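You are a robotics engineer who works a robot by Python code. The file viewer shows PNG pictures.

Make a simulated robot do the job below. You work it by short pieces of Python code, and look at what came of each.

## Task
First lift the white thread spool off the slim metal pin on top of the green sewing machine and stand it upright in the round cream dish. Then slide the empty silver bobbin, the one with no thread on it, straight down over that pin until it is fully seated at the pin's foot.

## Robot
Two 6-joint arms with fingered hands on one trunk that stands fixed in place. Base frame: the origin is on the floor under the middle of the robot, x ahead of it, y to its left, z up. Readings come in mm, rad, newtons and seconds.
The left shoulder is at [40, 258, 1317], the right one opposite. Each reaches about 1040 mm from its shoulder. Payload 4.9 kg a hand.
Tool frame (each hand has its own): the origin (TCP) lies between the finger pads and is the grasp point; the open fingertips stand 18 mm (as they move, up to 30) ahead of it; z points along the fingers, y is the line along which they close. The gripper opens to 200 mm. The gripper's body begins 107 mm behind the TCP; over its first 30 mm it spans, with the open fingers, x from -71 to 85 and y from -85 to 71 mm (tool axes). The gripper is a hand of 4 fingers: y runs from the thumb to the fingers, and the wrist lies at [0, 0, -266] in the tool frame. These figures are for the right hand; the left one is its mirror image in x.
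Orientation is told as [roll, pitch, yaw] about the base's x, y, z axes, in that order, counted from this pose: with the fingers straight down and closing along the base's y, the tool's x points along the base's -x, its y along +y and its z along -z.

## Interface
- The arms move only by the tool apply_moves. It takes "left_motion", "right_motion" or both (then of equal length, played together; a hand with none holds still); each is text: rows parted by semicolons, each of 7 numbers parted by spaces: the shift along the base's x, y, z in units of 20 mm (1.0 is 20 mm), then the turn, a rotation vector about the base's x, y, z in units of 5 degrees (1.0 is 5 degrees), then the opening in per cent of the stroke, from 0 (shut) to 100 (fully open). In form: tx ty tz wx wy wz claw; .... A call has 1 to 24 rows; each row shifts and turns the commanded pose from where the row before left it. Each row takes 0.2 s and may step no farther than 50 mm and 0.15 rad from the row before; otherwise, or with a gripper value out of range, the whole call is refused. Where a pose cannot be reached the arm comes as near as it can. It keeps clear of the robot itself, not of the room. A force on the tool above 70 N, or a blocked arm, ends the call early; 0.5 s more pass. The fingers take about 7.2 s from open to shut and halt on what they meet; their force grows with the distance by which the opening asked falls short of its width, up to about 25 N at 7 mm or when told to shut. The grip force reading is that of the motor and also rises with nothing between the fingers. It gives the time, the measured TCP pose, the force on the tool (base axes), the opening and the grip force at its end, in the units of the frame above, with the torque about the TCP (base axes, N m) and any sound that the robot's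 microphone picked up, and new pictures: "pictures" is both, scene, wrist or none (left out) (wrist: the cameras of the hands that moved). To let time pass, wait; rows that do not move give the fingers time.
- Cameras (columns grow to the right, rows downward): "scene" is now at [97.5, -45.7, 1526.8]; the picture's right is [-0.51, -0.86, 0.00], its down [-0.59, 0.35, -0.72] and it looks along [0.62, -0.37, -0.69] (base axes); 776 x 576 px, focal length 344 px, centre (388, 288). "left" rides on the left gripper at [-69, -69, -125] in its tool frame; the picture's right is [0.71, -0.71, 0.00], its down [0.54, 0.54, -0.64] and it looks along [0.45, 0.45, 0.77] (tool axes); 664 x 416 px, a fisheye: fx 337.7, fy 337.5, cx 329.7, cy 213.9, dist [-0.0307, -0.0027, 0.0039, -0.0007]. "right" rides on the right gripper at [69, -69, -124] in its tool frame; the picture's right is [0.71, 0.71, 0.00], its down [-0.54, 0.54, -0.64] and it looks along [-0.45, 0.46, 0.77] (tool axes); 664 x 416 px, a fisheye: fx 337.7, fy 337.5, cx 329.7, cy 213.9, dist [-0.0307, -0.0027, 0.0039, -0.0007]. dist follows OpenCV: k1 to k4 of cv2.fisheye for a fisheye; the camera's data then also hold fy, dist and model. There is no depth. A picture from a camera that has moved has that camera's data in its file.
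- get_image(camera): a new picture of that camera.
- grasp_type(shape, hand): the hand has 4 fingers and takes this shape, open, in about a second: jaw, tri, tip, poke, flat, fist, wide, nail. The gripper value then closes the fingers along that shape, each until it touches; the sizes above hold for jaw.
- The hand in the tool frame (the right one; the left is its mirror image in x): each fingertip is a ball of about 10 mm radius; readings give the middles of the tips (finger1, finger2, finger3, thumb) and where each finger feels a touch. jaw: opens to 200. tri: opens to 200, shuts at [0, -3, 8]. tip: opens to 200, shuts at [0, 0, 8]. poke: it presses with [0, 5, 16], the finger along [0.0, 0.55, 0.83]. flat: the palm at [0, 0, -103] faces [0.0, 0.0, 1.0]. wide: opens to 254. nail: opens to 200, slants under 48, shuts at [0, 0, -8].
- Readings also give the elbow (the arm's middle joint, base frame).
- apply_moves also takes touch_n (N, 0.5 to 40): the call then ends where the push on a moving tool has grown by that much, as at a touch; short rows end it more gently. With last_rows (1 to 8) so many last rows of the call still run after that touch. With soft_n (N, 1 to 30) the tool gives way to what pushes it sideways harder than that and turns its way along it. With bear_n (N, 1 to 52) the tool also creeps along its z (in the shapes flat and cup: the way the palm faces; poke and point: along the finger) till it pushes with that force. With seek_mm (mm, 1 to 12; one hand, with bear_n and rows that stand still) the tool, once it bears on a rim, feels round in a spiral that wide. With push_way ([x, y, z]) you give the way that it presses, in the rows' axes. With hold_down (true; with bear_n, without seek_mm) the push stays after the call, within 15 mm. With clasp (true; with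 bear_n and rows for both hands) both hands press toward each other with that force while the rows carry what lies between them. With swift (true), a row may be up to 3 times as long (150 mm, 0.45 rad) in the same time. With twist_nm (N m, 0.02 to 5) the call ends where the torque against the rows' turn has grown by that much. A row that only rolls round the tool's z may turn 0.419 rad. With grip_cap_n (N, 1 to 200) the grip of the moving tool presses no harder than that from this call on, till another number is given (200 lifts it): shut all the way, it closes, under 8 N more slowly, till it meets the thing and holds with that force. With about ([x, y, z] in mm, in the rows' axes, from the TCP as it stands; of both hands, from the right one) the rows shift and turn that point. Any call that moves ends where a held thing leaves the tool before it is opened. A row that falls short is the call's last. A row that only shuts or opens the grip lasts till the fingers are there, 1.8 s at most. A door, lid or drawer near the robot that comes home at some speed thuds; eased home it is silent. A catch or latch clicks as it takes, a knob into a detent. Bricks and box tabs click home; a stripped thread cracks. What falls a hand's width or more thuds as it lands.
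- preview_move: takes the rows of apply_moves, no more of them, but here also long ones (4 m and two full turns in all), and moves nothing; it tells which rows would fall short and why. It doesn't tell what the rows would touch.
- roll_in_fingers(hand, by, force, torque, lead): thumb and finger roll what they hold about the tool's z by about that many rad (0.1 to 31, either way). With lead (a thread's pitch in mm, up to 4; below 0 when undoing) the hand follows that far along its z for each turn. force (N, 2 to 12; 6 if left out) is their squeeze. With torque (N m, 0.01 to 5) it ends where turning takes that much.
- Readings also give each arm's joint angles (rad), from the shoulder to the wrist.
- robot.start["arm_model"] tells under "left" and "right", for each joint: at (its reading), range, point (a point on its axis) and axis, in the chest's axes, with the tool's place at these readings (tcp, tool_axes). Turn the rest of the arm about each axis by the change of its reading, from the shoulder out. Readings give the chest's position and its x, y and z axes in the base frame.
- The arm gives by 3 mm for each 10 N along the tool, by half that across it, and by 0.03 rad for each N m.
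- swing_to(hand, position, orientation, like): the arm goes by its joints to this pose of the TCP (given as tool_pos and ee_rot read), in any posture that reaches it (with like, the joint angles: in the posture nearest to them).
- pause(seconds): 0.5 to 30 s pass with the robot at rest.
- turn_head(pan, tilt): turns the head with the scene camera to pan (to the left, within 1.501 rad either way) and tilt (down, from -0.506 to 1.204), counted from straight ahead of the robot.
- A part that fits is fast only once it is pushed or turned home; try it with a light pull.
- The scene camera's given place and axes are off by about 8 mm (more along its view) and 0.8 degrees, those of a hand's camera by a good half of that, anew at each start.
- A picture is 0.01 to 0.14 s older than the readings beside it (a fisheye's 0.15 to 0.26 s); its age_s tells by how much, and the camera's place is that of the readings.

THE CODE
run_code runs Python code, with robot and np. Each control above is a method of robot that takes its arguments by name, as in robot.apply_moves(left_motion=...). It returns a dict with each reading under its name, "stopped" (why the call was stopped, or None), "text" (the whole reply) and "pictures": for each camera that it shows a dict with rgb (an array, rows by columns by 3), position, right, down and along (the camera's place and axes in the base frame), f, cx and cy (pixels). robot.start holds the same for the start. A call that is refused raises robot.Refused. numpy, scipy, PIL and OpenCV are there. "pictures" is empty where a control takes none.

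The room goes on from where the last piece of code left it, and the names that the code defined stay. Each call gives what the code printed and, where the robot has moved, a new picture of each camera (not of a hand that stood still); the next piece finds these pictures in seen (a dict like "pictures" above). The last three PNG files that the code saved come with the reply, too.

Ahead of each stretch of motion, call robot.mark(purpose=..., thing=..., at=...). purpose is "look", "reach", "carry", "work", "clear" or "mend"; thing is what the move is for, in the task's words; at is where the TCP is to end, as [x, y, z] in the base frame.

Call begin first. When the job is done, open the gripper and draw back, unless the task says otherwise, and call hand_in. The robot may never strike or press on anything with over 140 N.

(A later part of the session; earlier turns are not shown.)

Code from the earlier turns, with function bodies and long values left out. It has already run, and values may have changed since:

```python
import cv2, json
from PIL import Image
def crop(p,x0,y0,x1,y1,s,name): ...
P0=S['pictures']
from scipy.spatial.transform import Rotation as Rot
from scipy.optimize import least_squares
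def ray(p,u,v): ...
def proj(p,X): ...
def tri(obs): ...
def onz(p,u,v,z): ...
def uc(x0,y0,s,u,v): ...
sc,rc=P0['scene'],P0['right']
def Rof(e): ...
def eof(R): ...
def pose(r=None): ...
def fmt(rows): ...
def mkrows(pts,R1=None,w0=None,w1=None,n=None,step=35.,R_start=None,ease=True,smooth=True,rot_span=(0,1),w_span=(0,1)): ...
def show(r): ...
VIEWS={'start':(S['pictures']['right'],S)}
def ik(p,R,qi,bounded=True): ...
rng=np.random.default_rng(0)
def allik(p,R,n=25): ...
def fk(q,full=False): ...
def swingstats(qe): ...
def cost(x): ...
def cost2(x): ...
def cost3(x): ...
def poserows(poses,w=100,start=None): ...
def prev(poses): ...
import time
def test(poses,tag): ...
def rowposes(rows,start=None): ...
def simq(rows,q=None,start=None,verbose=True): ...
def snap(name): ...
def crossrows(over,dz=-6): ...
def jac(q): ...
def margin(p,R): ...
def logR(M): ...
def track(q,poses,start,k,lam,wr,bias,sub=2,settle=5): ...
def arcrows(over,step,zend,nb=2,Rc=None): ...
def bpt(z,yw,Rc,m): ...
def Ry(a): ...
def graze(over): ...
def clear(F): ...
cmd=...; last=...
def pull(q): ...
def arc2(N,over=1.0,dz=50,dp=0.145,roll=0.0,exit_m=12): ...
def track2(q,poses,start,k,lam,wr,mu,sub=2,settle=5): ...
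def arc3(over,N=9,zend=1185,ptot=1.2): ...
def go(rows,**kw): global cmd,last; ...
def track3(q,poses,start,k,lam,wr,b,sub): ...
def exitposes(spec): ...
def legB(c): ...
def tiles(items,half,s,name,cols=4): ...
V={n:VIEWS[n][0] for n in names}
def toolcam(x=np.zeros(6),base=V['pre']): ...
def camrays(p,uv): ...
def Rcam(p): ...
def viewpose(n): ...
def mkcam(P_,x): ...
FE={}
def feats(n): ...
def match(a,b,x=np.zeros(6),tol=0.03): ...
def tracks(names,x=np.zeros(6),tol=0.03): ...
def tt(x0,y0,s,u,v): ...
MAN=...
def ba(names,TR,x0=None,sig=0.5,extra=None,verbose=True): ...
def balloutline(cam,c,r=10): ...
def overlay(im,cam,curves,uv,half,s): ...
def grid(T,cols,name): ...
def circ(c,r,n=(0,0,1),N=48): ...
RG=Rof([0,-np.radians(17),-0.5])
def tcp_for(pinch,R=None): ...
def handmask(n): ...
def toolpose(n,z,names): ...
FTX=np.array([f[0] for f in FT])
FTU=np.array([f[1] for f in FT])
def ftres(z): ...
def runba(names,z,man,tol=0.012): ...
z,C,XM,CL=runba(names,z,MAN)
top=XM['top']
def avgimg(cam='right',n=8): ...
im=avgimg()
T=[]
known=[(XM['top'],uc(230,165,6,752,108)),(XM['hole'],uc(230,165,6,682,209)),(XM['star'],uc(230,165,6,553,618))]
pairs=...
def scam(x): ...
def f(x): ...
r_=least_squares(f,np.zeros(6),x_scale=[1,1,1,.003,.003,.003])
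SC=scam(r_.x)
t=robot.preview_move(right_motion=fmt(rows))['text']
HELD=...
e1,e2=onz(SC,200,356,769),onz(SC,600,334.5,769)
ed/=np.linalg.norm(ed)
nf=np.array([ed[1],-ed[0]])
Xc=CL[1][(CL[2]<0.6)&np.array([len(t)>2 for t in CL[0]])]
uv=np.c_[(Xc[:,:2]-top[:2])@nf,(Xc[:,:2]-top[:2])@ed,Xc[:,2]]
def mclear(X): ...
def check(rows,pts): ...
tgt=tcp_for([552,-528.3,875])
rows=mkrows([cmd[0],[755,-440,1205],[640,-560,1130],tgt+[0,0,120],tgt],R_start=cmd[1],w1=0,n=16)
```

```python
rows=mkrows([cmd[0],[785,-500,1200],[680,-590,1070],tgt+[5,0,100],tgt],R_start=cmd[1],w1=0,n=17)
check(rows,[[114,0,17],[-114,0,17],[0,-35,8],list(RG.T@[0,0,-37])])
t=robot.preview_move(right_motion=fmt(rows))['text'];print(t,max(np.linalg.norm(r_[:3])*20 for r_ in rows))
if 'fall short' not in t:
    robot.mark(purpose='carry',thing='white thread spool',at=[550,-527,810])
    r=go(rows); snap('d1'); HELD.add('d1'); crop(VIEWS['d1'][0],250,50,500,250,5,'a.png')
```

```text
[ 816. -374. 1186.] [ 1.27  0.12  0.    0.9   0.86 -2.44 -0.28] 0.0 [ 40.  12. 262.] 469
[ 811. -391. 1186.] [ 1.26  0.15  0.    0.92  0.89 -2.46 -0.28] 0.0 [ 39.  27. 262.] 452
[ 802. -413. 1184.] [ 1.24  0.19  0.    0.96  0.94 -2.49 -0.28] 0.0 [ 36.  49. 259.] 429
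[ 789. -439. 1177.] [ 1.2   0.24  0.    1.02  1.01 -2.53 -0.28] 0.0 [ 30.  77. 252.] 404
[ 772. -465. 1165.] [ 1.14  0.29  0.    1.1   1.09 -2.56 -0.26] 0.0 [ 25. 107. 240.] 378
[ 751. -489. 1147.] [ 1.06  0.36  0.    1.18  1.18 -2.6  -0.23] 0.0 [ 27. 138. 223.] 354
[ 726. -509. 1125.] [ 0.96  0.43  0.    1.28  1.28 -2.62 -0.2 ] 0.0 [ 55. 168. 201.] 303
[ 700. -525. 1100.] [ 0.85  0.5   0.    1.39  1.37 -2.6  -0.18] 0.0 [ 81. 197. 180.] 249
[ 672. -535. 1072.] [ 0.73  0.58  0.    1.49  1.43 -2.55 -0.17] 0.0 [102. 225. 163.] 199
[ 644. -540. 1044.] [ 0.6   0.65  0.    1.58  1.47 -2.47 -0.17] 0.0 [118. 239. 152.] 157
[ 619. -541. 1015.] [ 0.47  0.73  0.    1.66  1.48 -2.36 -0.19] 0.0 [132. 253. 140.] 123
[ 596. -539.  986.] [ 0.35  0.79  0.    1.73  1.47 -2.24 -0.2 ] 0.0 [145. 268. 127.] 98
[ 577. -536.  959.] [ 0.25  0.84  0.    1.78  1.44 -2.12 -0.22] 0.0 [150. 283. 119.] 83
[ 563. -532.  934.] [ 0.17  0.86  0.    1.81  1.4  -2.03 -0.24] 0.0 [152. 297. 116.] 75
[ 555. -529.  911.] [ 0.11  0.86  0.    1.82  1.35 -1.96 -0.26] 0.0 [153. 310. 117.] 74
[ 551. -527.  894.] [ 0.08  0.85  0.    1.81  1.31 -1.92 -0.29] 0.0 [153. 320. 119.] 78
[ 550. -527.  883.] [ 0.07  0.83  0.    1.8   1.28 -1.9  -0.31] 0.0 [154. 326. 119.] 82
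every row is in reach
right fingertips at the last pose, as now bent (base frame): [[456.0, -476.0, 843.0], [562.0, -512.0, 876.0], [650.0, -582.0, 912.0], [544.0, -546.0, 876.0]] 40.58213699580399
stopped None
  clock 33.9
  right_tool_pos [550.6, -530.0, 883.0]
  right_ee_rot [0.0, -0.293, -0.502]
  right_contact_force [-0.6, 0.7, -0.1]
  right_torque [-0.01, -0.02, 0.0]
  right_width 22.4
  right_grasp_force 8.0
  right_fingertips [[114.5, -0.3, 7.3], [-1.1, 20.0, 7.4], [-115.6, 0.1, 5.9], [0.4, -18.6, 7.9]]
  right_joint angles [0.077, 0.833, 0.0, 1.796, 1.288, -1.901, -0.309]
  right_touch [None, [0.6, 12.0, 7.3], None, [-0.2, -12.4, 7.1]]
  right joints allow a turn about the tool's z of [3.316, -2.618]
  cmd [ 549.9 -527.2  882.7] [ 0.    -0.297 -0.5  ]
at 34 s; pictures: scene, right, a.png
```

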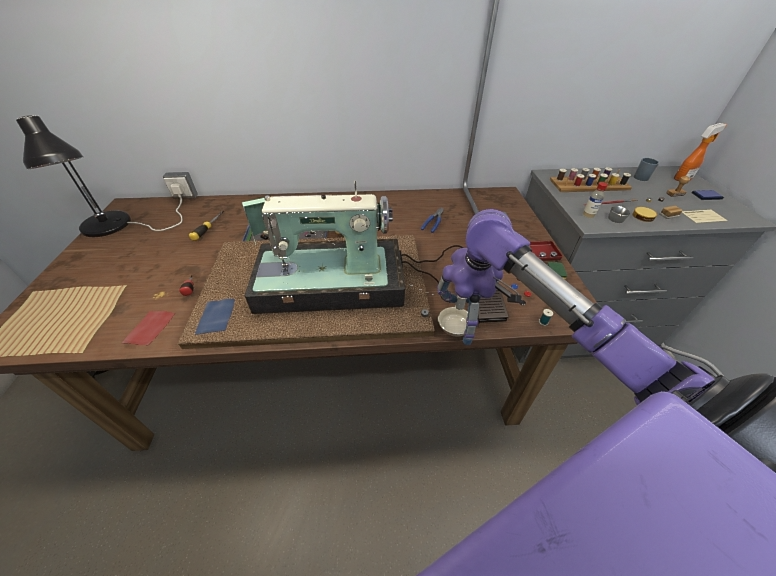

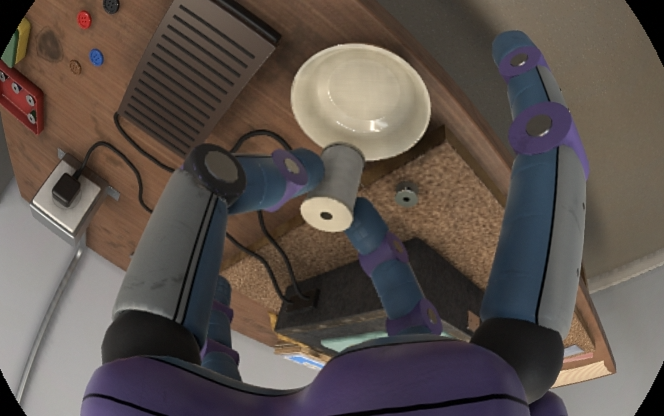

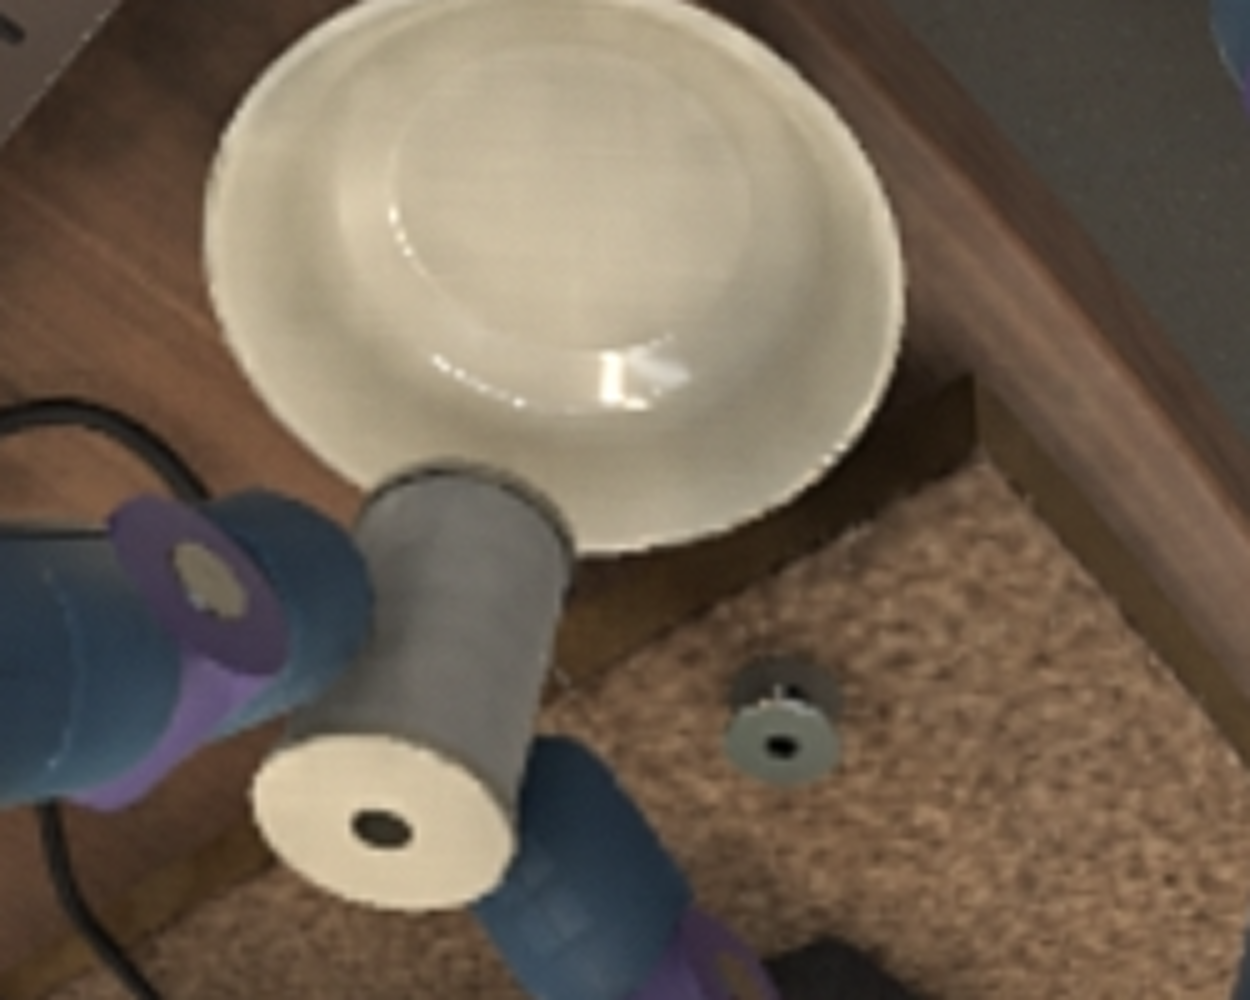

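```python
im=np.clip(avgimg(),0,255).astype(np.uint8);c1=mkcam(viewpose('d1'),z[:6]);C['d1']=c1
rim={'d1':[tt(250,50,5,*u) for u in [(203,230),(225,135),(300,35),(700,3),(830,100),(906,280),(870,420),(760,512),(600,554),(300,450),(225,340)]],
     'start':[tt(240,60,10,*u) for u in [(190,320),(260,180),(440,108),(610,185),(676,330),(600,490),(430,554),(255,470)]],
     'sc':[tt(405,295,14,*u) for u in [(459,340),(530,220),(700,163),(890,235),(973,390),(910,505),(750,552),(540,480)]]}
C['sc']=SC
def circres(cam,uvs,c,r):
    o=[]
    for u in uvs:
        O,d=ray(cam,*u);X_=O+d*(c[2]-O[2])/d[2];o.append((np.linalg.norm(X_[:2]-c[:2])-r)*340/np.linalg.norm(X_-O))
    return o
r_=least_squares(lambda x:np.concatenate([circres(C[k],v,x[:3],x[3]) for k,v in rim.items()]),[552,-528,795,47]);dish=r_.x;print(dish.round(1),r_.fun.round(1))
print('floor centre at z',[onz(c1,*tt(250,50,5,572,197),zz) for zz in (768,772,776)])
print('bobbin',tri([(c1,*tt(250,50,5,781,745)),(SC,*pairs['bobbin'][0]),(C['start'],*pairs['bobbin'][1])]))
print('matcorner',tri([(c1,*tt(250,50,5,981,459)),(SC,*pairs['matcorner'][0]),(C['start'],*pairs['matcorner'][1])]), [onz(c1,*tt(250,50,5,974,372),zz) for zz in (765,769)])
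print('button',tri([(c1,96.5,57),(SC,*pairs['button'][0]),(C['start'],*pairs['button'][1])]))
crop(im,0,55,70,145,10,'a.png');crop(im,382,170,432,215,18,'b.png')
```

```text
[ 553.2 -528.5  794.6   49.8] [-0.7 -0.9 -0.1  0.3  0.1 -0.   0.1 -1.1 -0.2  1.4 -0.1  0.7 -0.1  0.3
  0.1  0.5 -0.1  0.4 -0.1  0.4 -0.3  1.   0.9  0.6  0.3  0.2  0.3]
floor centre at z [array([ 553.1, -528.2,  768. ]), array([ 550.7, -528.5,  772. ]), array([ 548.3, -528.7,  776. ])]
bobbin (array([ 615.5, -465. ,  803.1]), [0.1, 0.2, 0.1])
matcorner (array([ 556. , -458.2,  788.3]), [1.0, 0.6, 0.4]) [array([ 557.5, -458.2,  765. ]), array([ 555.1, -459.7,  769. ])]
button (array([ 593.6, -800.9,  764.6]), [2.0, 2.1, 0.9])
at 34 s; pictures: a.png, b.png
```

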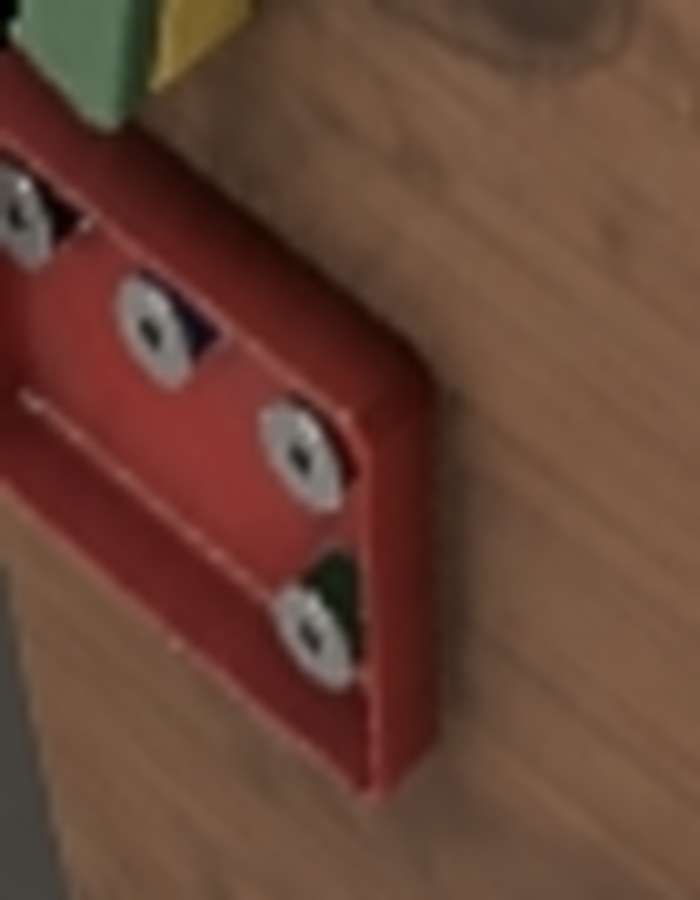

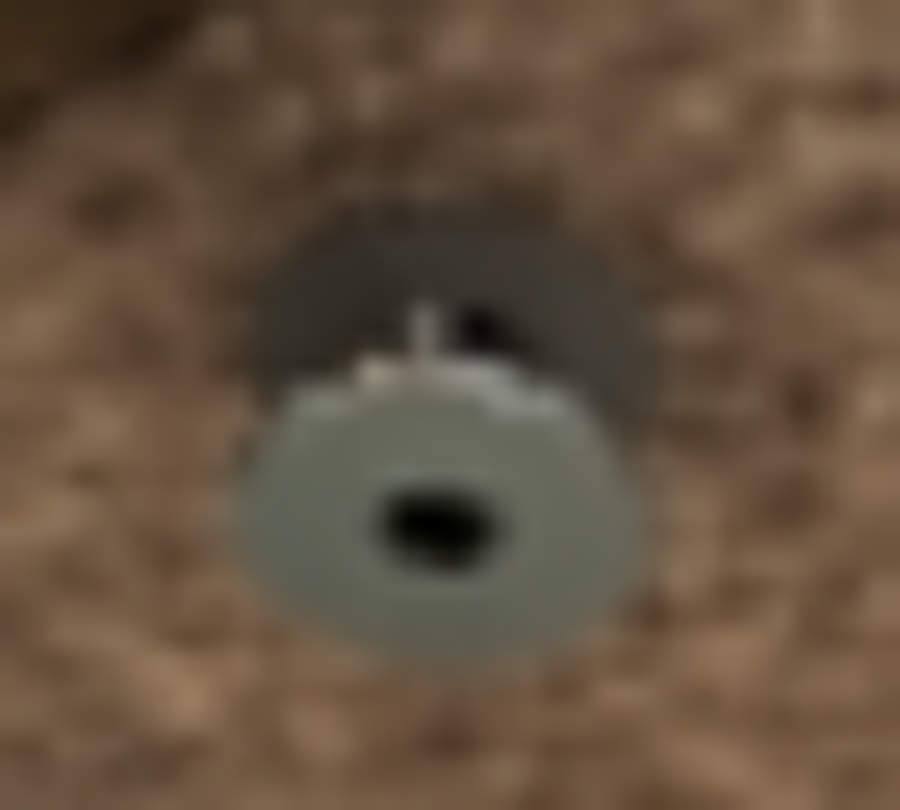

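```python
vp=viewpose('d1')[0];d=np.r_[dish[:2]-(vp[:2]+[1.9,-1.1]),808-cmd[0][2]];print(vp,d)
robot.mark(purpose='carry',thing='white thread spool',at=[551,-527,803])
r=go(mkrows([cmd[0],cmd[0]+d],R_start=cmd[1],w1=0,n=5))
snap('d2');HELD.add('d2')
if not r['stopped']:
    r=go([[0,0,-0.075,0,0,0,0]]*8,touch_n=2)
    snap('d3');HELD.add('d3');crop(VIEWS['d3'][0],230,60,460,290,5,'a.png')
```

```text
[ 551.16118798 -529.35387123  883.11740514] [  0.13939848   1.99554622 -74.65043805]
stopped None
  clock 35.4
  right_tool_pos [549.3, -526.9, 808.6]
  right_ee_rot [0.002, -0.3, -0.501]
  right_contact_force [0.3, 0.1, -1.0]
  right_torque [-0.02, 0.0, -0.01]
  right_width 22.3
  right_grasp_force 7.5
  right_fingertips [[114.5, -0.3, 7.3], [-0.2, 20.0, 6.7], [-115.6, 0.1, 5.9], [0.4, -18.6, 7.9]]
  right_joint angles [0.037, 0.707, 0.0, 1.695, 1.087, -1.744, -0.454]
  right_touch [None, [0.8, 13.0, 6.9], None, [0.2, -11.9, 8.6]]
  right joints allow a turn about the tool's z of [3.316, -2.443]
  cmd [ 550.1 -525.2  808. ] [ 0.    -0.297 -0.5  ]
stopped stopped in row 7 (right hand): the force on the tool changed by as much as was asked; the commanded pose now lies on the row's line, as far along as the tool got
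  clock 37.5
  right_tool_pos [551.6, -526.8, 802.6]
  right_ee_rot [0.002, -0.3, -0.501]
  right_contact_force [-0.2, 0.1, 1.8]
  right_torque [0.04, 0.02, 0.01]
  right_width 20.6
  right_grasp_force 8.2
  right_fingertips [[114.5, -0.3, 7.3], [0.2, 20.2, 8.0], [-115.6, 0.1, 5.9], [0.0, -19.1, 7.1]]
  right_joint angles [0.038, 0.693, 0.0, 1.684, 1.07, -1.735, -0.466]
  right_touch [None, [0.6, 12.8, 8.1], None, [0.6, -10.7, 8.2]]
  right joints allow a turn about the tool's z of [3.316, -2.443]
  stopped in row 7 (right hand) the force on the tool changed by as much as was asked; the commanded pose now lies on the row's line, as far along as the tool got
  cmd [ 551.6 -526.8  802.6] [ 0.002 -0.3   -0.501]
at 38 s; pictures: scene, right, a.png
```

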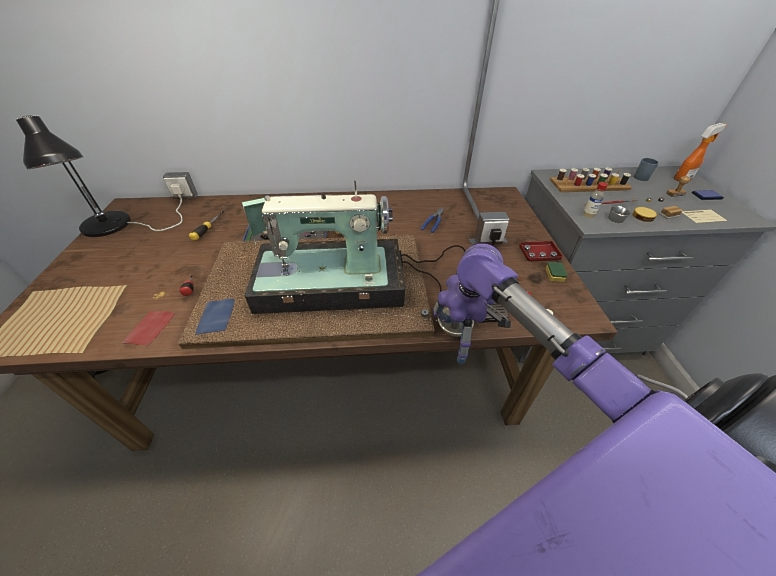

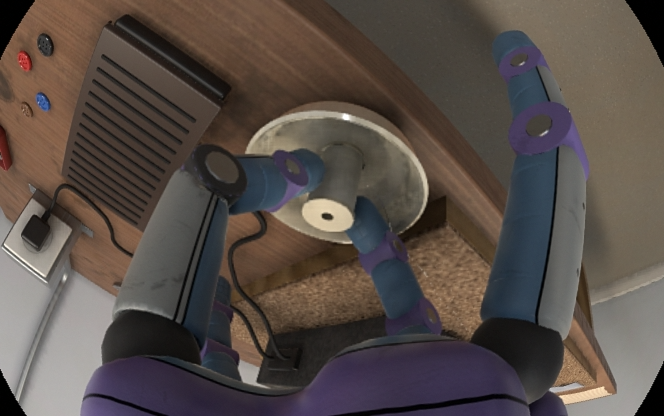

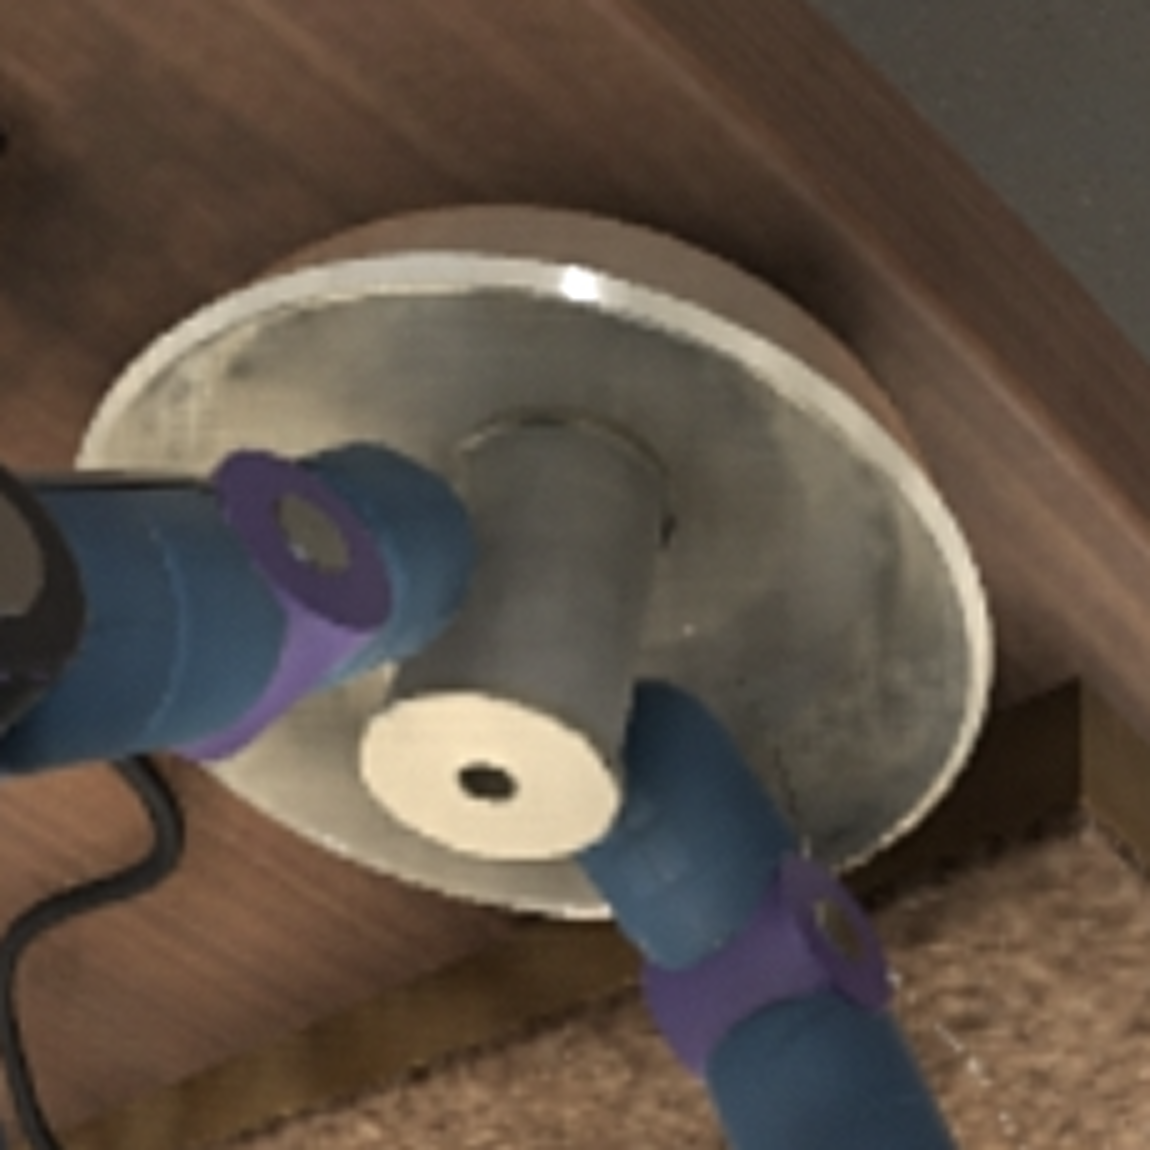

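```python
def readcmd():
    """commanded position from the preview's fingertip report"""
    ft=np.array(last['right_fingertips']);o=[]
    for i in range(8):
        d=rng.uniform(-.5,.5,3);r=robot.preview_move(right_motion=fmt([[*(d/20),0,0,0,0]]))
        W=np.array([v for k,v in r.items() if 'fingertips at' in k][0]);o.append((W-ft@cmd[1].T).mean(0)-d)
    return np.mean(o,0)
cmd=(cmd[0],RG);cmd=(readcmd(),RG);print(cmd[0])
RB=Rof([0,-np.radians(14),-0.5]); bob=np.array([615.5,-465,803.1])
robot.mark(purpose='clear',thing='white thread spool',at=[550,-525,838])
r=go([[0,0,0,0,0,0,19],[0,0,0.3,0,0,0,19],[0,0,0.7,0,0,0,19],[0,0,0.7,0,0,0,19]]);snap('e1')
tgt=tcp_for(bob+[0,1.5,28],RB)
rows=mkrows([cmd[0],(cmd[0]+tgt)/2+[0,0,12],tgt],R1=RB,R_start=cmd[1],w1=38,n=5)
t=robot.preview_move(right_motion=fmt(rows))['text'];print(t)
if 'fall short' not in t and r['right_width']>34 and not r['stopped']:
    robot.mark(purpose='reach',thing='empty silver bobbin',at=[614,-464,809])
    r=go(rows);snap('b1')
    crop(VIEWS['b1'][0],270,90,430,250,6,'a.png');crop(VIEWS['e1'][0],0,0,664,416,1,'b.png')
```

```text
[ 550.85882906 -525.98003187  802.41755409]
stopped None
  clock 39.9
  right_tool_pos [550.6, -526.2, 836.8]
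  right_ee_rot [0.001, -0.302, -0.501]
  right_contact_force [-0.2, 0.1, -0.1]
  right_torque [0.01, -0.01, 0.03]
  right_width 38.5
  right_grasp_force 0.1
  right_fingertips [[145.6, -0.7, -12.9], [0.4, 28.2, 8.5], [-146.2, -0.5, -12.6], [-0.2, -28.2, 8.3]]
  right_joint angles [0.047, 0.75, 0.0, 1.74, 1.154, -1.805, -0.396]
  right joints allow a turn about the tool's z of [3.316, -2.618]
  cmd [ 550.9 -526.   836.4] [ 0.    -0.297 -0.5  ]
every row is in reach
right fingertips at the last pose, as now bent (base frame): [[487.0, -393.0, 816.0], [629.0, -438.0, 831.0], [735.0, -529.0, 887.0], [602.0, -489.0, 831.0]]
stopped None
  clock 41.2
  right_tool_pos [614.5, -462.2, 837.7]
  right_ee_rot [0.001, -0.241, -0.497]
  right_contact_force [0.3, -0.7, 0.2]
  right_torque [0.02, 0.0, 0.02]
  right_width 38.5
  right_grasp_force 0.2
  right_fingertips [[145.6, -0.7, -12.9], [0.4, 28.2, 8.5], [-146.2, -0.5, -12.6], [-0.2, -28.2, 8.3]]
  right_joint angles [0.295, 0.449, 0.0, 1.583, 1.021, -2.042, -0.405]
  right joints allow a turn about the tool's z of [3.316, -2.443]
  cmd [ 613.8 -462.6  838.9] [ 0.    -0.244 -0.5  ]
at 41 s; pictures: scene, right, a.png, b.png
```

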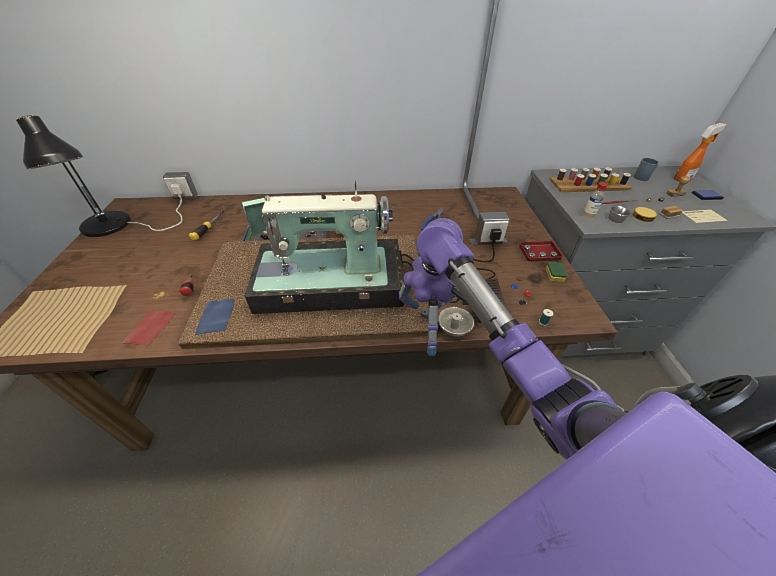

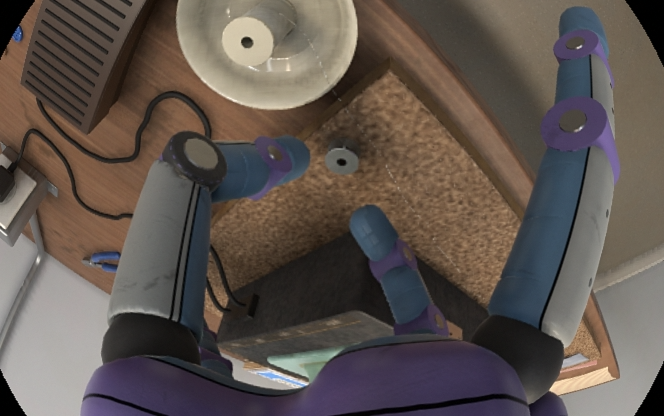

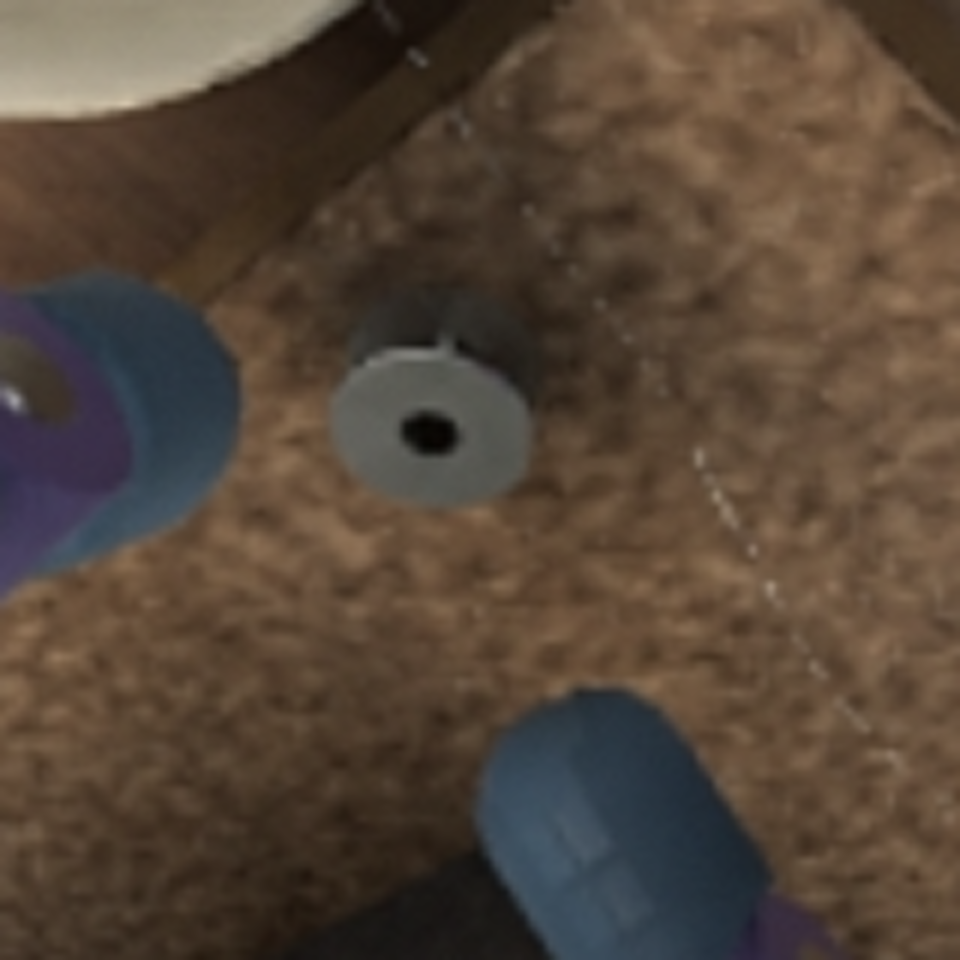

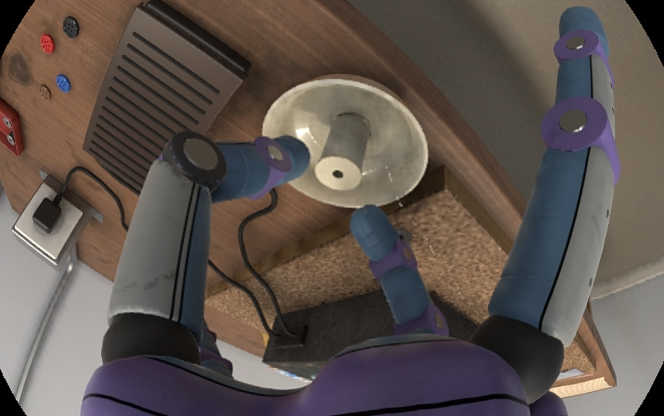

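```python
from scipy.ndimage import map_coordinates, gaussian_filter
def blob(im,u,v,r):
    g=im.astype(float).mean(2)
    for it in range(3):
        yy,xx=np.mgrid[int(v)-r-2:int(v)+r+3,int(u)-r-2:int(u)+r+3];d=np.hypot(xx-u,yy-v);G=g[yy,xx]
        bg=np.median(G[(d>r-1.5)&(d<=r)]);lo=G[d<r].min();w=np.clip((bg-G)/(bg-lo)*1.5-.25,0,1)*(d<r)
        u,v=(w*xx).sum()/w.sum(),(w*yy).sum()/w.sum()
    return u,v
IMB=avgimg()
nb=['start','d1','d2','d3','e1','b1']
MB={'bob':[('start',*pairs['bobbin'][1]),('d1',*blob(VIEWS['d1'][0]['rgb'],405.7,198.5,6)),('b1',*blob(IMB,341.3,161.6,8))]}
zb,CB,XB,CLB=runba(nb,z,MB)
bob=XB['bob'];Xc=CLB[1][CLB[2]<0.5];m=(np.linalg.norm(Xc[:,:2]-bob[:2],axis=1)<70)&(np.abs(Xc[:,2]-790)<6);print('mat z',np.median(Xc[m,2]),m.sum(),Xc[m,2].std())
pb,Rb=toolpose('b1',zb,nb);print('tool',pb,'bob-pinch',bob-(pb+Rb@[0.1,0,8.2]))
print('table edge',[onz(CB['b1'],*u,764) for u in ((400,28),(470,105))])
grid([overlay(np.clip(IMB*1.5,0,255).astype(np.uint8),CB['b1'],[circ(bob,10.3),circ(bob-[0,0,11.7],10.3),circ(bob,3.05,N=16)],(342,157),26,18)],1,'a.png')
```

```text
start d1 49; start d2 30; start d3 23; start e1 27; start b1 48; d1 d2 221; d1 d3 229; d1 e1 386; d1 b1 220; d2 d3 552; d2 e1 425; d2 b1 98; d3 e1 404; d3 b1 102; e1 b1 168; 
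cam [ 3.61 -3.58 -9.87] [ 0.23 -0.3  -0.11] sd [0.42 0.39 0.5  0.1  0.11 0.13] med 0.23 inl 958 1006
[[ 0.1  0.   0.3  0.4  0.4  0.6]
 [-0.   1.   1.3 -2.9 -2.  -0. ]
 [ 0.5 -0.2 -0.2  1.6 -0.3  0.4]
 [ 0.1  0.8  0.6  1.6  0.4 -0.1]
 [ 0.9 -0.  -2.9  1.7  1.5  0.7]
 [-1.7 -1.6  0.8 -2.6  0.  -1.5]]
bob [ 615.6 -463.7  804.2] 1.63
mat z 788.806859716034 136 2.0197278924809767
tool [ 612.01594365 -463.71224303  838.76182399] bob-pinch [  1.90322968   0.96551423 -26.62843276]
table edge [array([ 540.6, -457.5,  764. ]), array([ 569. , -398.1,  764. ])]
at 41 s; pictures: a.png
```

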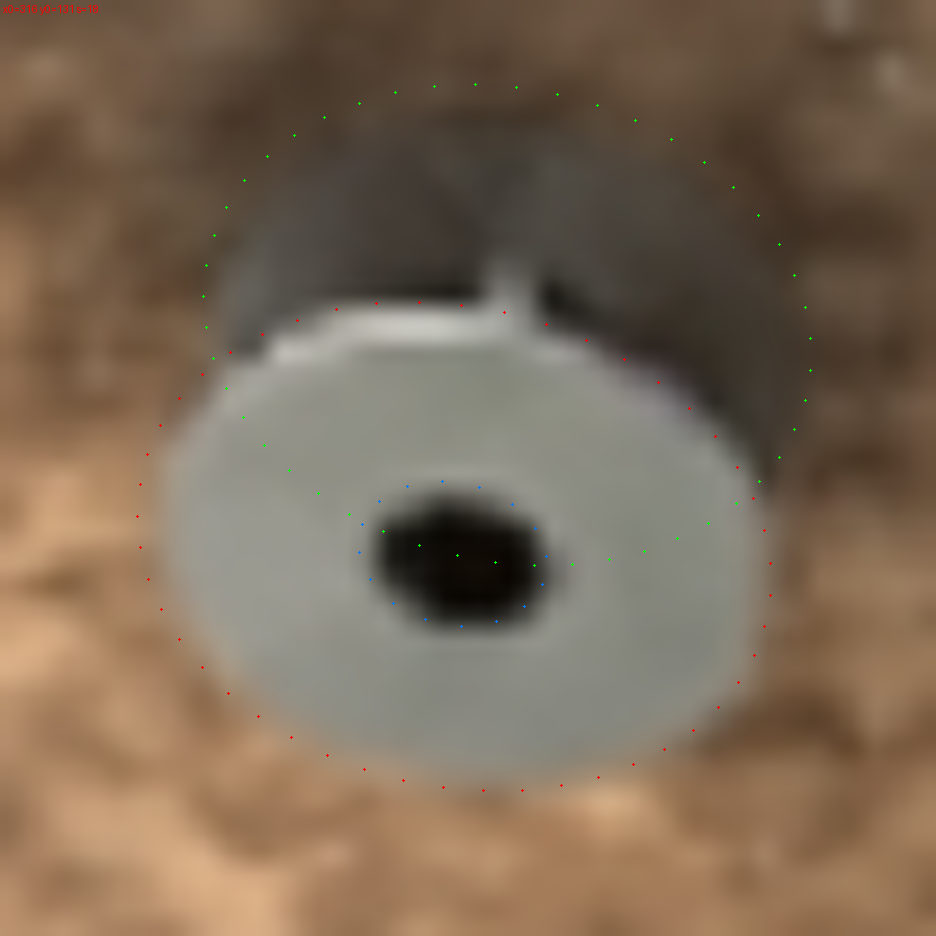

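```python
BASE=dict(V['pre'])
def lens(k):
    d=dict(BASE);d.update(f=BASE['f']*(1+k[0]),fy=BASE['fy']*(1+k[0]+k[4]),cx=BASE['cx']+k[1],cy=BASE['cy']+k[2],dist=BASE['dist']+[k[3],0,0,0]);return d
def mkcam2(P_,x,k):
    d=mkcam(P_,x);l=lens(k);d.update({a:l[a] for a in ('f','fy','cx','cy','dist')});return d
def ba2(names,TR,x0,sig=0.4,free=True,verbose=True,ps=(0.8,0.002)):
    VP=[viewpose(n) for n in names];nv=len(names)
    vi=np.array([names.index(o[0]) for t in TR for o in t]);pi=np.array([k for k,t in enumerate(TR) for o in t]);UV=np.array([o[1:] for t in TR for o in t])
    ks=np.array([.02,3,3,.01,.003])*(1 if free else 1e-4)
    def tp(z): return [(VP[i][0]+z[11+6*i:14+6*i],Rot.from_rotvec(z[14+6*i:17+6*i]).as_matrix()@VP[i][1]) for i in range(nv)]
    def cams(z): return [mkcam2(P_,z,z[6:11]) for P_ in tp(z)]
    from scipy.sparse import csr_matrix
    Sm=csr_matrix((np.ones(len(pi)),(pi,np.arange(len(pi)))))
    def solve(z):
        rr=camrays(lens(z[6:11]),UV);C=cams(z);O=np.array([c['position'] for c in C])[vi];Rr=np.array([Rcam(c) for c in C])[vi]
        d=np.einsum('nij,nj->ni',Rr,rr);M=np.eye(3)-d[:,:,None]*d[:,None,:];w=np.ones(len(d));MO=np.einsum('nij,nj->ni',M,O)
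        for it in range(2):
            A=(Sm@(M.reshape(-1,9)*w[:,None])).reshape(-1,3,3);b=Sm@(MO*w[:,None])
            X=np.linalg.solve(A+1e-12*np.eye(3),b[...,None])[...,0];dist=np.linalg.norm(X[pi]-O,axis=1);w=(300/dist)**2
        return X,((X[pi]-O)/dist[:,None]-d)*337.7
    def f(z):
        X,e=solve(z);n=np.linalg.norm(e,axis=1)/sig;wt=np.sqrt(np.log1p((n/1.0)**2))*1.0/np.maximum(n,1e-9)
        pr=np.r_[z[:3]/6.0,z[3:6]/0.008,z[6:11]/ks,(z[11:].reshape(-1,6)/([ps[0]]*3+[ps[1]]*3)).ravel()]
        return np.r_[(e/sig*wt[:,None]).ravel(),pr,((proj(toolcam(z[:6],lens(z[6:11])),FTX)-FTU)/1.5).ravel()]
    z=np.zeros(11+6*nv);z[:min(len(x0),len(z))]=x0[:len(z)]
    r=least_squares(f,z,x_scale=np.r_[1,1,1,.003,.003,.003,ks/3,np.tile([1,1,1,.003,.003,.003],nv)],max_nfev=25)
    X,e=solve(r.x);n=np.linalg.norm(e,axis=1);te=np.zeros(len(TR));np.maximum.at(te,pi,n)
    if verbose:
        print('cost',round(r.cost),'cam',r.x[:3].round(2),np.degrees(r.x[3:6]).round(2),'lens',r.x[6:11].round(4),'med',np.median(n).round(3),'inl',(te<1).sum(),len(TR))
        for nm,a in zip(names,(r.x[11:].reshape(-1,6)*[1,1,1,1e3,1e3,1e3]).round(1)): print('  ',nm,a)
    return r.x,dict(zip(names,cams(r.x))),X,te,dict(zip(names,tp(r.x)))
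alln=['start','a1','a2','a3','pre','g1','l1','d1','d3','e1','b1']
TRa=tracks(alln[:7],z[:6],0.012)+tracks(['start','d1','d3','e1','b1'],z[:6],0.015);print()
man={**MAN,**MB};m_=len(man)
z1,C1,X1,te,TP=ba2(alln,list(man.values())+TRa,z[:6],sig=1.0,verbose=False)
TRb=[t for t,e in zip(TRa,te[m_:]) if e<1.5]
for free in (False,True):
    z2,C2,X2,te,TP=ba2(alln,list(man.values())+TRb,z1 if free else z[:6],free=free)
    print({k:(a.round(1),b.round(2)) for k,a,b in zip(man,X2,te)})
    bob=X2[3];m=(np.linalg.norm(X2[:,:2]-bob[:2],axis=1)<70)&(np.abs(X2[:,2]-790)<6)&(te<.5)&((X2[:,:2]-bob[:2])@ed>-15);print('mat z',np.median(X2[m,2]),m.sum(),X2[m,2].std())
    print('bob-pinch',bob-(TP['b1'][0]+TP['b1'][1]@[0.1,0,8.2]))
```

```text
start a1 28; start a2 36; start a3 112; start pre 78; start g1 64; start l1 39; a1 a2 282; a1 a3 187; a1 pre 62; a1 g1 29; a1 l1 20; a2 a3 295; a2 pre 77; a2 g1 26; a2 l1 23; a3 pre 120; a3 g1 49; a3 l1 50; pre g1 333; pre l1 276; g1 l1 352; start d1 48; start d3 28; start e1 25; start b1 39; d1 d3 204; d1 e1 378; d1 b1 202; d3 e1 387; d3 b1 96; e1 b1 165; 
cost 1323 cam [  3.86  -3.95 -10.4 ] [ 0.19 -0.31 -0.04] lens [ 0.  0. -0.  0.  0.] med 0.188 inl 1631 1808
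   start [ 0.3  0.5  0.9  1.3 -0.2  0.3]
   a1 [-0.7  0.1 -0.7  1.   3.   0.3]
   a2 [-0.4 -0.   0.1  0.2  0.6  1. ]
   a3 [-0.1 -0.3 -0.6  2.  -0.   0.9]
   pre [ 0.4  0.5  0.5 -0.2  0.7 -1.1]
   g1 [ 0.2 -0.9  0.4 -3.8 -5.2 -0.8]
   l1 [-0.1 -0.2 -0.5  0.3  2.1  0.2]
   d1 [ 0.3  0.8  1.5 -1.6 -0.3  0.4]
   d3 [ 0.2  0.8  0.5  1.  -0.1  0.4]
   e1 [ 1.1  0.1 -3.   1.4  0.2  1. ]
   b1 [-1.2 -1.3  1.  -2.2 -0.5 -1.1]
{'top': (array([ 821.7, -365.9, 1129. ]), np.float64(0.46)), 'hole': (array([ 832.3, -335.2, 1085.6]), np.float64(0.62)), 'star': (array([ 859.1, -259.6,  869.1]), np.float64(0.38)), 'bob': (array([ 616.9, -463.2,  803.5]), np.float64(1.38))}
mat z 788.7769558100726 118 1.671673551847033
bob-pinch [  2.75233186   1.09995242 -27.42606032]
cost 1116 cam [  3.94  -4.38 -10.74] [ 0.43 -0.52 -0.08] lens [ 0.0033 -1.7389 -1.4946  0.0005 -0.0023] med 0.189 inl 1643 1808
   start [ 0.1  0.2  0.9  1.1 -0.4 -0.7]
   a1 [-0.4  0.2 -0.9  0.6  3.7  0.3]
   a2 [-0.3 -0.   0.1 -0.   1.3  0.9]
   a3 [ 0.1 -0.3 -0.7  2.   0.5  0.7]
   pre [ 0.4  0.5  0.6 -0.2  0.7 -1. ]
   g1 [ 0.1 -0.9  0.5 -3.5 -5.8 -0.4]
   l1 [-0.3 -0.2 -0.3  0.3  1.3  0.5]
   d1 [ 0.2  1.   1.5 -3.1 -1.8  0.3]
   d3 [0.2 0.8 0.4 2.  0.5 0.1]
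   e1 [ 1.1  0.  -3.   1.9  1.3  1. ]
   b1 [-1.2 -1.3  1.  -2.1 -0.7 -0.7]
{'top': (array([ 822. , -365.8, 1128.7]), np.float64(0.44)), 'hole': (array([ 832.6, -335.1, 1085.3]), np.float64(0.6)), 'star': (array([ 859.4, -259.4,  868.9]), np.float64(0.43)), 'bob': (array([ 616.8, -463.2,  803.6]), np.float64(1.24))}
mat z 788.8975710785598 120 1.6267208397917818
bob-pinch [  2.61764024   1.12973247 -27.33934535]
at 41 s; pictures: none, as the robot has not moved
```

```python
def snap(name,n=5):
    time.sleep(0.6)
    G=[robot.get_image(camera='right')['pictures']['right'] for i in range(n+1)][1:]
    pr=dict(G[-1]);pr['rgb']=np.clip(np.mean([g['rgb'] for g in G],0)+.5,0,255).astype(np.uint8)
    for k in ('position','right','down','along'): pr[k]=np.mean([g[k] for g in G],0)
    VIEWS[name]=(pr,last,robot.get_image(camera='scene')['pictures']['scene']);FE.pop(name,None);CMDS[name]=cmd;return pr
CMDS={}
snap('b2')
nb=['start','d1','d3','e1','b1','b2']
MB={'bob':[('start',*blob(V['start']['rgb'],*pairs['bobbin'][1],4)),('d1',*blob(VIEWS['d1'][0]['rgb'],405.7,198.5,6))]+[(n,*blob(VIEWS[n][0]['rgb'],341.3,161.6,8)) for n in ('b1','b2')]}
print(MB)
def run2(names,man,x0,tol=0.015,ps=(0.9,0.002)):
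    TRa=tracks(names,x0[:6],tol);print();m_=len(man)
    z1,C1,X1,te,TP=ba2(names,list(man.values())+TRa,x0[:6],sig=1.0,verbose=False,free=False,ps=ps)
    TRb=[t for t,e in zip(TRa,te[m_:]) if e<1.2]
    z2,C2,X2,te,TP=ba2(names,list(man.values())+TRb,z1,free=False,ps=ps)
    print({k:(a.round(1),b.round(2)) for k,a,b in zip(man,X2,te)})
    return z2,C2,X2,te,TP,list(man.values())+TRb
zb,CB,X2,te,TP,TRu=run2(nb,MB,z)
bob=X2[0];wide=np.array([any(o[0] in('b1','b2') for o in t) and any(o[0] in('d1','e1','d3') for o in t) for t in TRu])
m=wide&(np.linalg.norm(X2[:,:2]-bob[:2],axis=1)<70)&(np.abs(X2[:,2]-790)<6)&(te<.5)&((X2[:,:2]-bob[:2])@ed>-15);print('mat z',np.median(X2[m,2]),m.sum(),X2[m,2].std())
print('tool',TP['b2'][0],'bob-pinch',bob-(TP['b2'][0]+TP['b2'][1]@[0.1,0,8.2]))
print('without start',tri([(CB[n],u,v) for n,u,v in MB['bob'][1:]]))
grid([overlay(np.clip(VIEWS[n][0]['rgb']*1.6,0,255).astype(np.uint8),CB[n],[circ(bob,10.25),circ(bob-[0,0,11],10.25),circ(bob,3.05,N=16)],proj(CB[n],bob-[0,0,5]),26,12) for n in ('b2','d1')],2,'a.png')
```

```text
{'bob': [('start', np.float64(306.4936091099233), np.float64(126.5438066465257)), ('d1', np.float64(405.8695913739645), np.float64(198.91387847656065)), ('b1', np.float64(341.2450235830202), np.float64(161.8510872172036)), ('b2', np.float64(341.24693764943896), np.float64(161.85552694500643))]}
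start d1 48; start d3 28; start e1 25; start b1 39; start b2 48; d1 d3 204; d1 e1 378; d1 b1 202; d1 b2 213; d3 e1 387; d3 b1 96; d3 b2 96; e1 b1 165; e1 b2 169; code39:35: RuntimeWarning: invalid value encountered in divide
  na=np.cross(t,ra);na/=np.linalg.norm(na,axis=1,keepdims=True)
b1 b2 2165; 
cost 445 cam [  3.89  -4.14 -10.39] [ 0.14 -0.3   0.03] lens [0. 0. 0. 0. 0.] med 0.07 inl 1284 1332
   start [0. 0. 0. 0. 0. 0.]
   d1 [0. 0. 0. 0. 0. 0.]
   d3 [0. 0. 0. 0. 0. 0.]
   e1 [0. 0. 0. 0. 0. 0.]
   b1 [0. 0. 0. 0. 0. 0.]
   b2 [0. 0. 0. 0. 0. 0.]
{'bob': (array([ 622.6, -461.3,  797.3]), np.float64(2.87))}
mat z 792.8028213797138 8 2.4652366826457777
tool [ 613.72557741 -462.09752818  837.93332414] bob-pinch [  7.23024156   1.72419583 -32.62499907]
without start (array([ 627.2, -460.3,  792.4]), [0.2, 0.1, 0.1])
at 41 s; pictures: a.png
```

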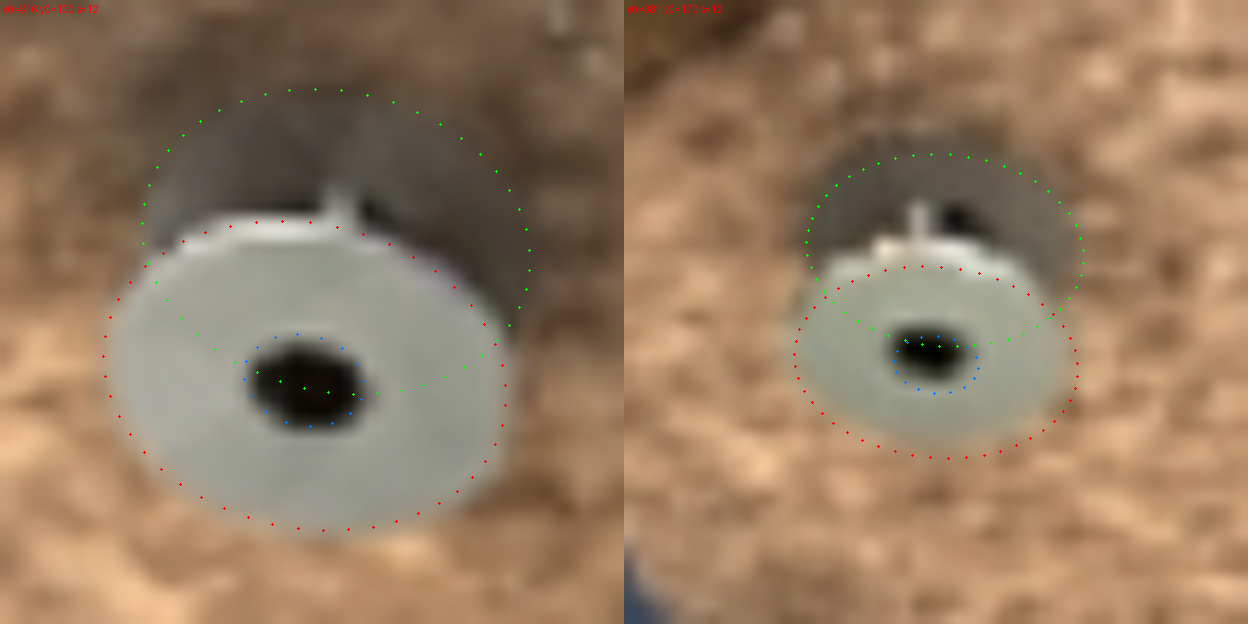

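```python
nb=['start','d1','d3','e1','b2'];MB={'bob':[o for o in MB['bob'] if o[0]!='b1']}
zb,CB,X2,te,TP,TRu=run2(nb,MB,z)
bob=X2[0]
for n,u,v in MB['bob']: print(n,(proj(CB[n],bob)-[u,v]).round(2),[onz(CB[n],u,v,zz) for zz in (799,803)])
def ortho(n,cam,c,zz,half=45,res=0.15):
    a=np.arange(-half,half,res);X_,Y_=np.meshgrid(a,a);Pw=np.stack([c[0]-Y_,c[1]-X_,np.full_like(X_,zz)],-1)
    uv=proj(cam,Pw).astype(np.float32);return cv2.remap(np.ascontiguousarray(VIEWS[n][0]['rgb']),uv[...,0],uv[...,1],cv2.INTER_CUBIC)
def hp(I):
    g=I.astype(float).mean(2);g=g-gaussian_filter(g,6);return (g-g.mean())/g.std()
for off in ([-35,8],[-10,25],[15,35]):
    c=bob[:2]+off
    for a,b in (('d1','b2'),('e1','b2'),('d1','e1')):
        zs=np.arange(780,797,.5);cc=[(hp(ortho(a,CB[a],c,zz,10,.4))*hp(ortho(b,CB[b],c,zz,10,.4))).mean() for zz in zs];print(off,a,b,zs[np.argmax(cc)],round(max(cc),2))
grid([Image.fromarray(np.clip(ortho(n,CB[n],bob,789)*1.6,0,255).astype(np.uint8)) for n in ('d1','b2')],2,'a.png')
```

```text
start d1 48; start d3 28; start e1 25; start b2 48; d1 d3 204; d1 e1 378; d1 b2 213; d3 e1 387; d3 b2 96; e1 b2 169; 
cost 415 cam [ 3.7  -3.93 -9.94] [ 0.15 -0.26 -0.07] lens [ 0. -0. -0.  0.  0.] med 0.211 inl 680 714
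   start [0.2 0.1 0.3 0.6 0.6 0.8]
   d1 [ 0.1  0.8  1.1 -2.2 -2.4  0.3]
   d3 [0.2 0.7 0.6 2.1 0.3 0.3]
   e1 [ 1.1 -0.1 -3.   2.5  0.8  1.3]
   b2 [-1.6 -1.6  1.  -3.   0.4 -2.5]
{'bob': (array([ 616.5, -463.4,  803.6]), np.float64(1.1))}
start [0.71 0.83] [array([ 617. , -465.1,  799. ]), array([ 615.1, -465.3,  803. ])]
d1 [0.35 0.22] [array([ 621.1, -461.9,  799. ]), array([ 617. , -463.5,  803. ])]
b2 [-0.41 -0.37] [array([ 620.7, -462.6,  799. ]), array([ 617.1, -463. ,  803. ])]
[-35, 8] d1 b2 788.5 0.85
[-35, 8] e1 b2 789.5 0.83
[-35, 8] d1 e1 790.0 0.91
[-10, 25] d1 b2 789.0 0.88
[-10, 25] e1 b2 789.5 0.81
[-10, 25] d1 e1 790.0 0.85
[15, 35] d1 b2 789.0 0.66
[15, 35] e1 b2 790.0 0.69
[15, 35] d1 e1 791.0 0.74
at 41 s; pictures: a.png
```

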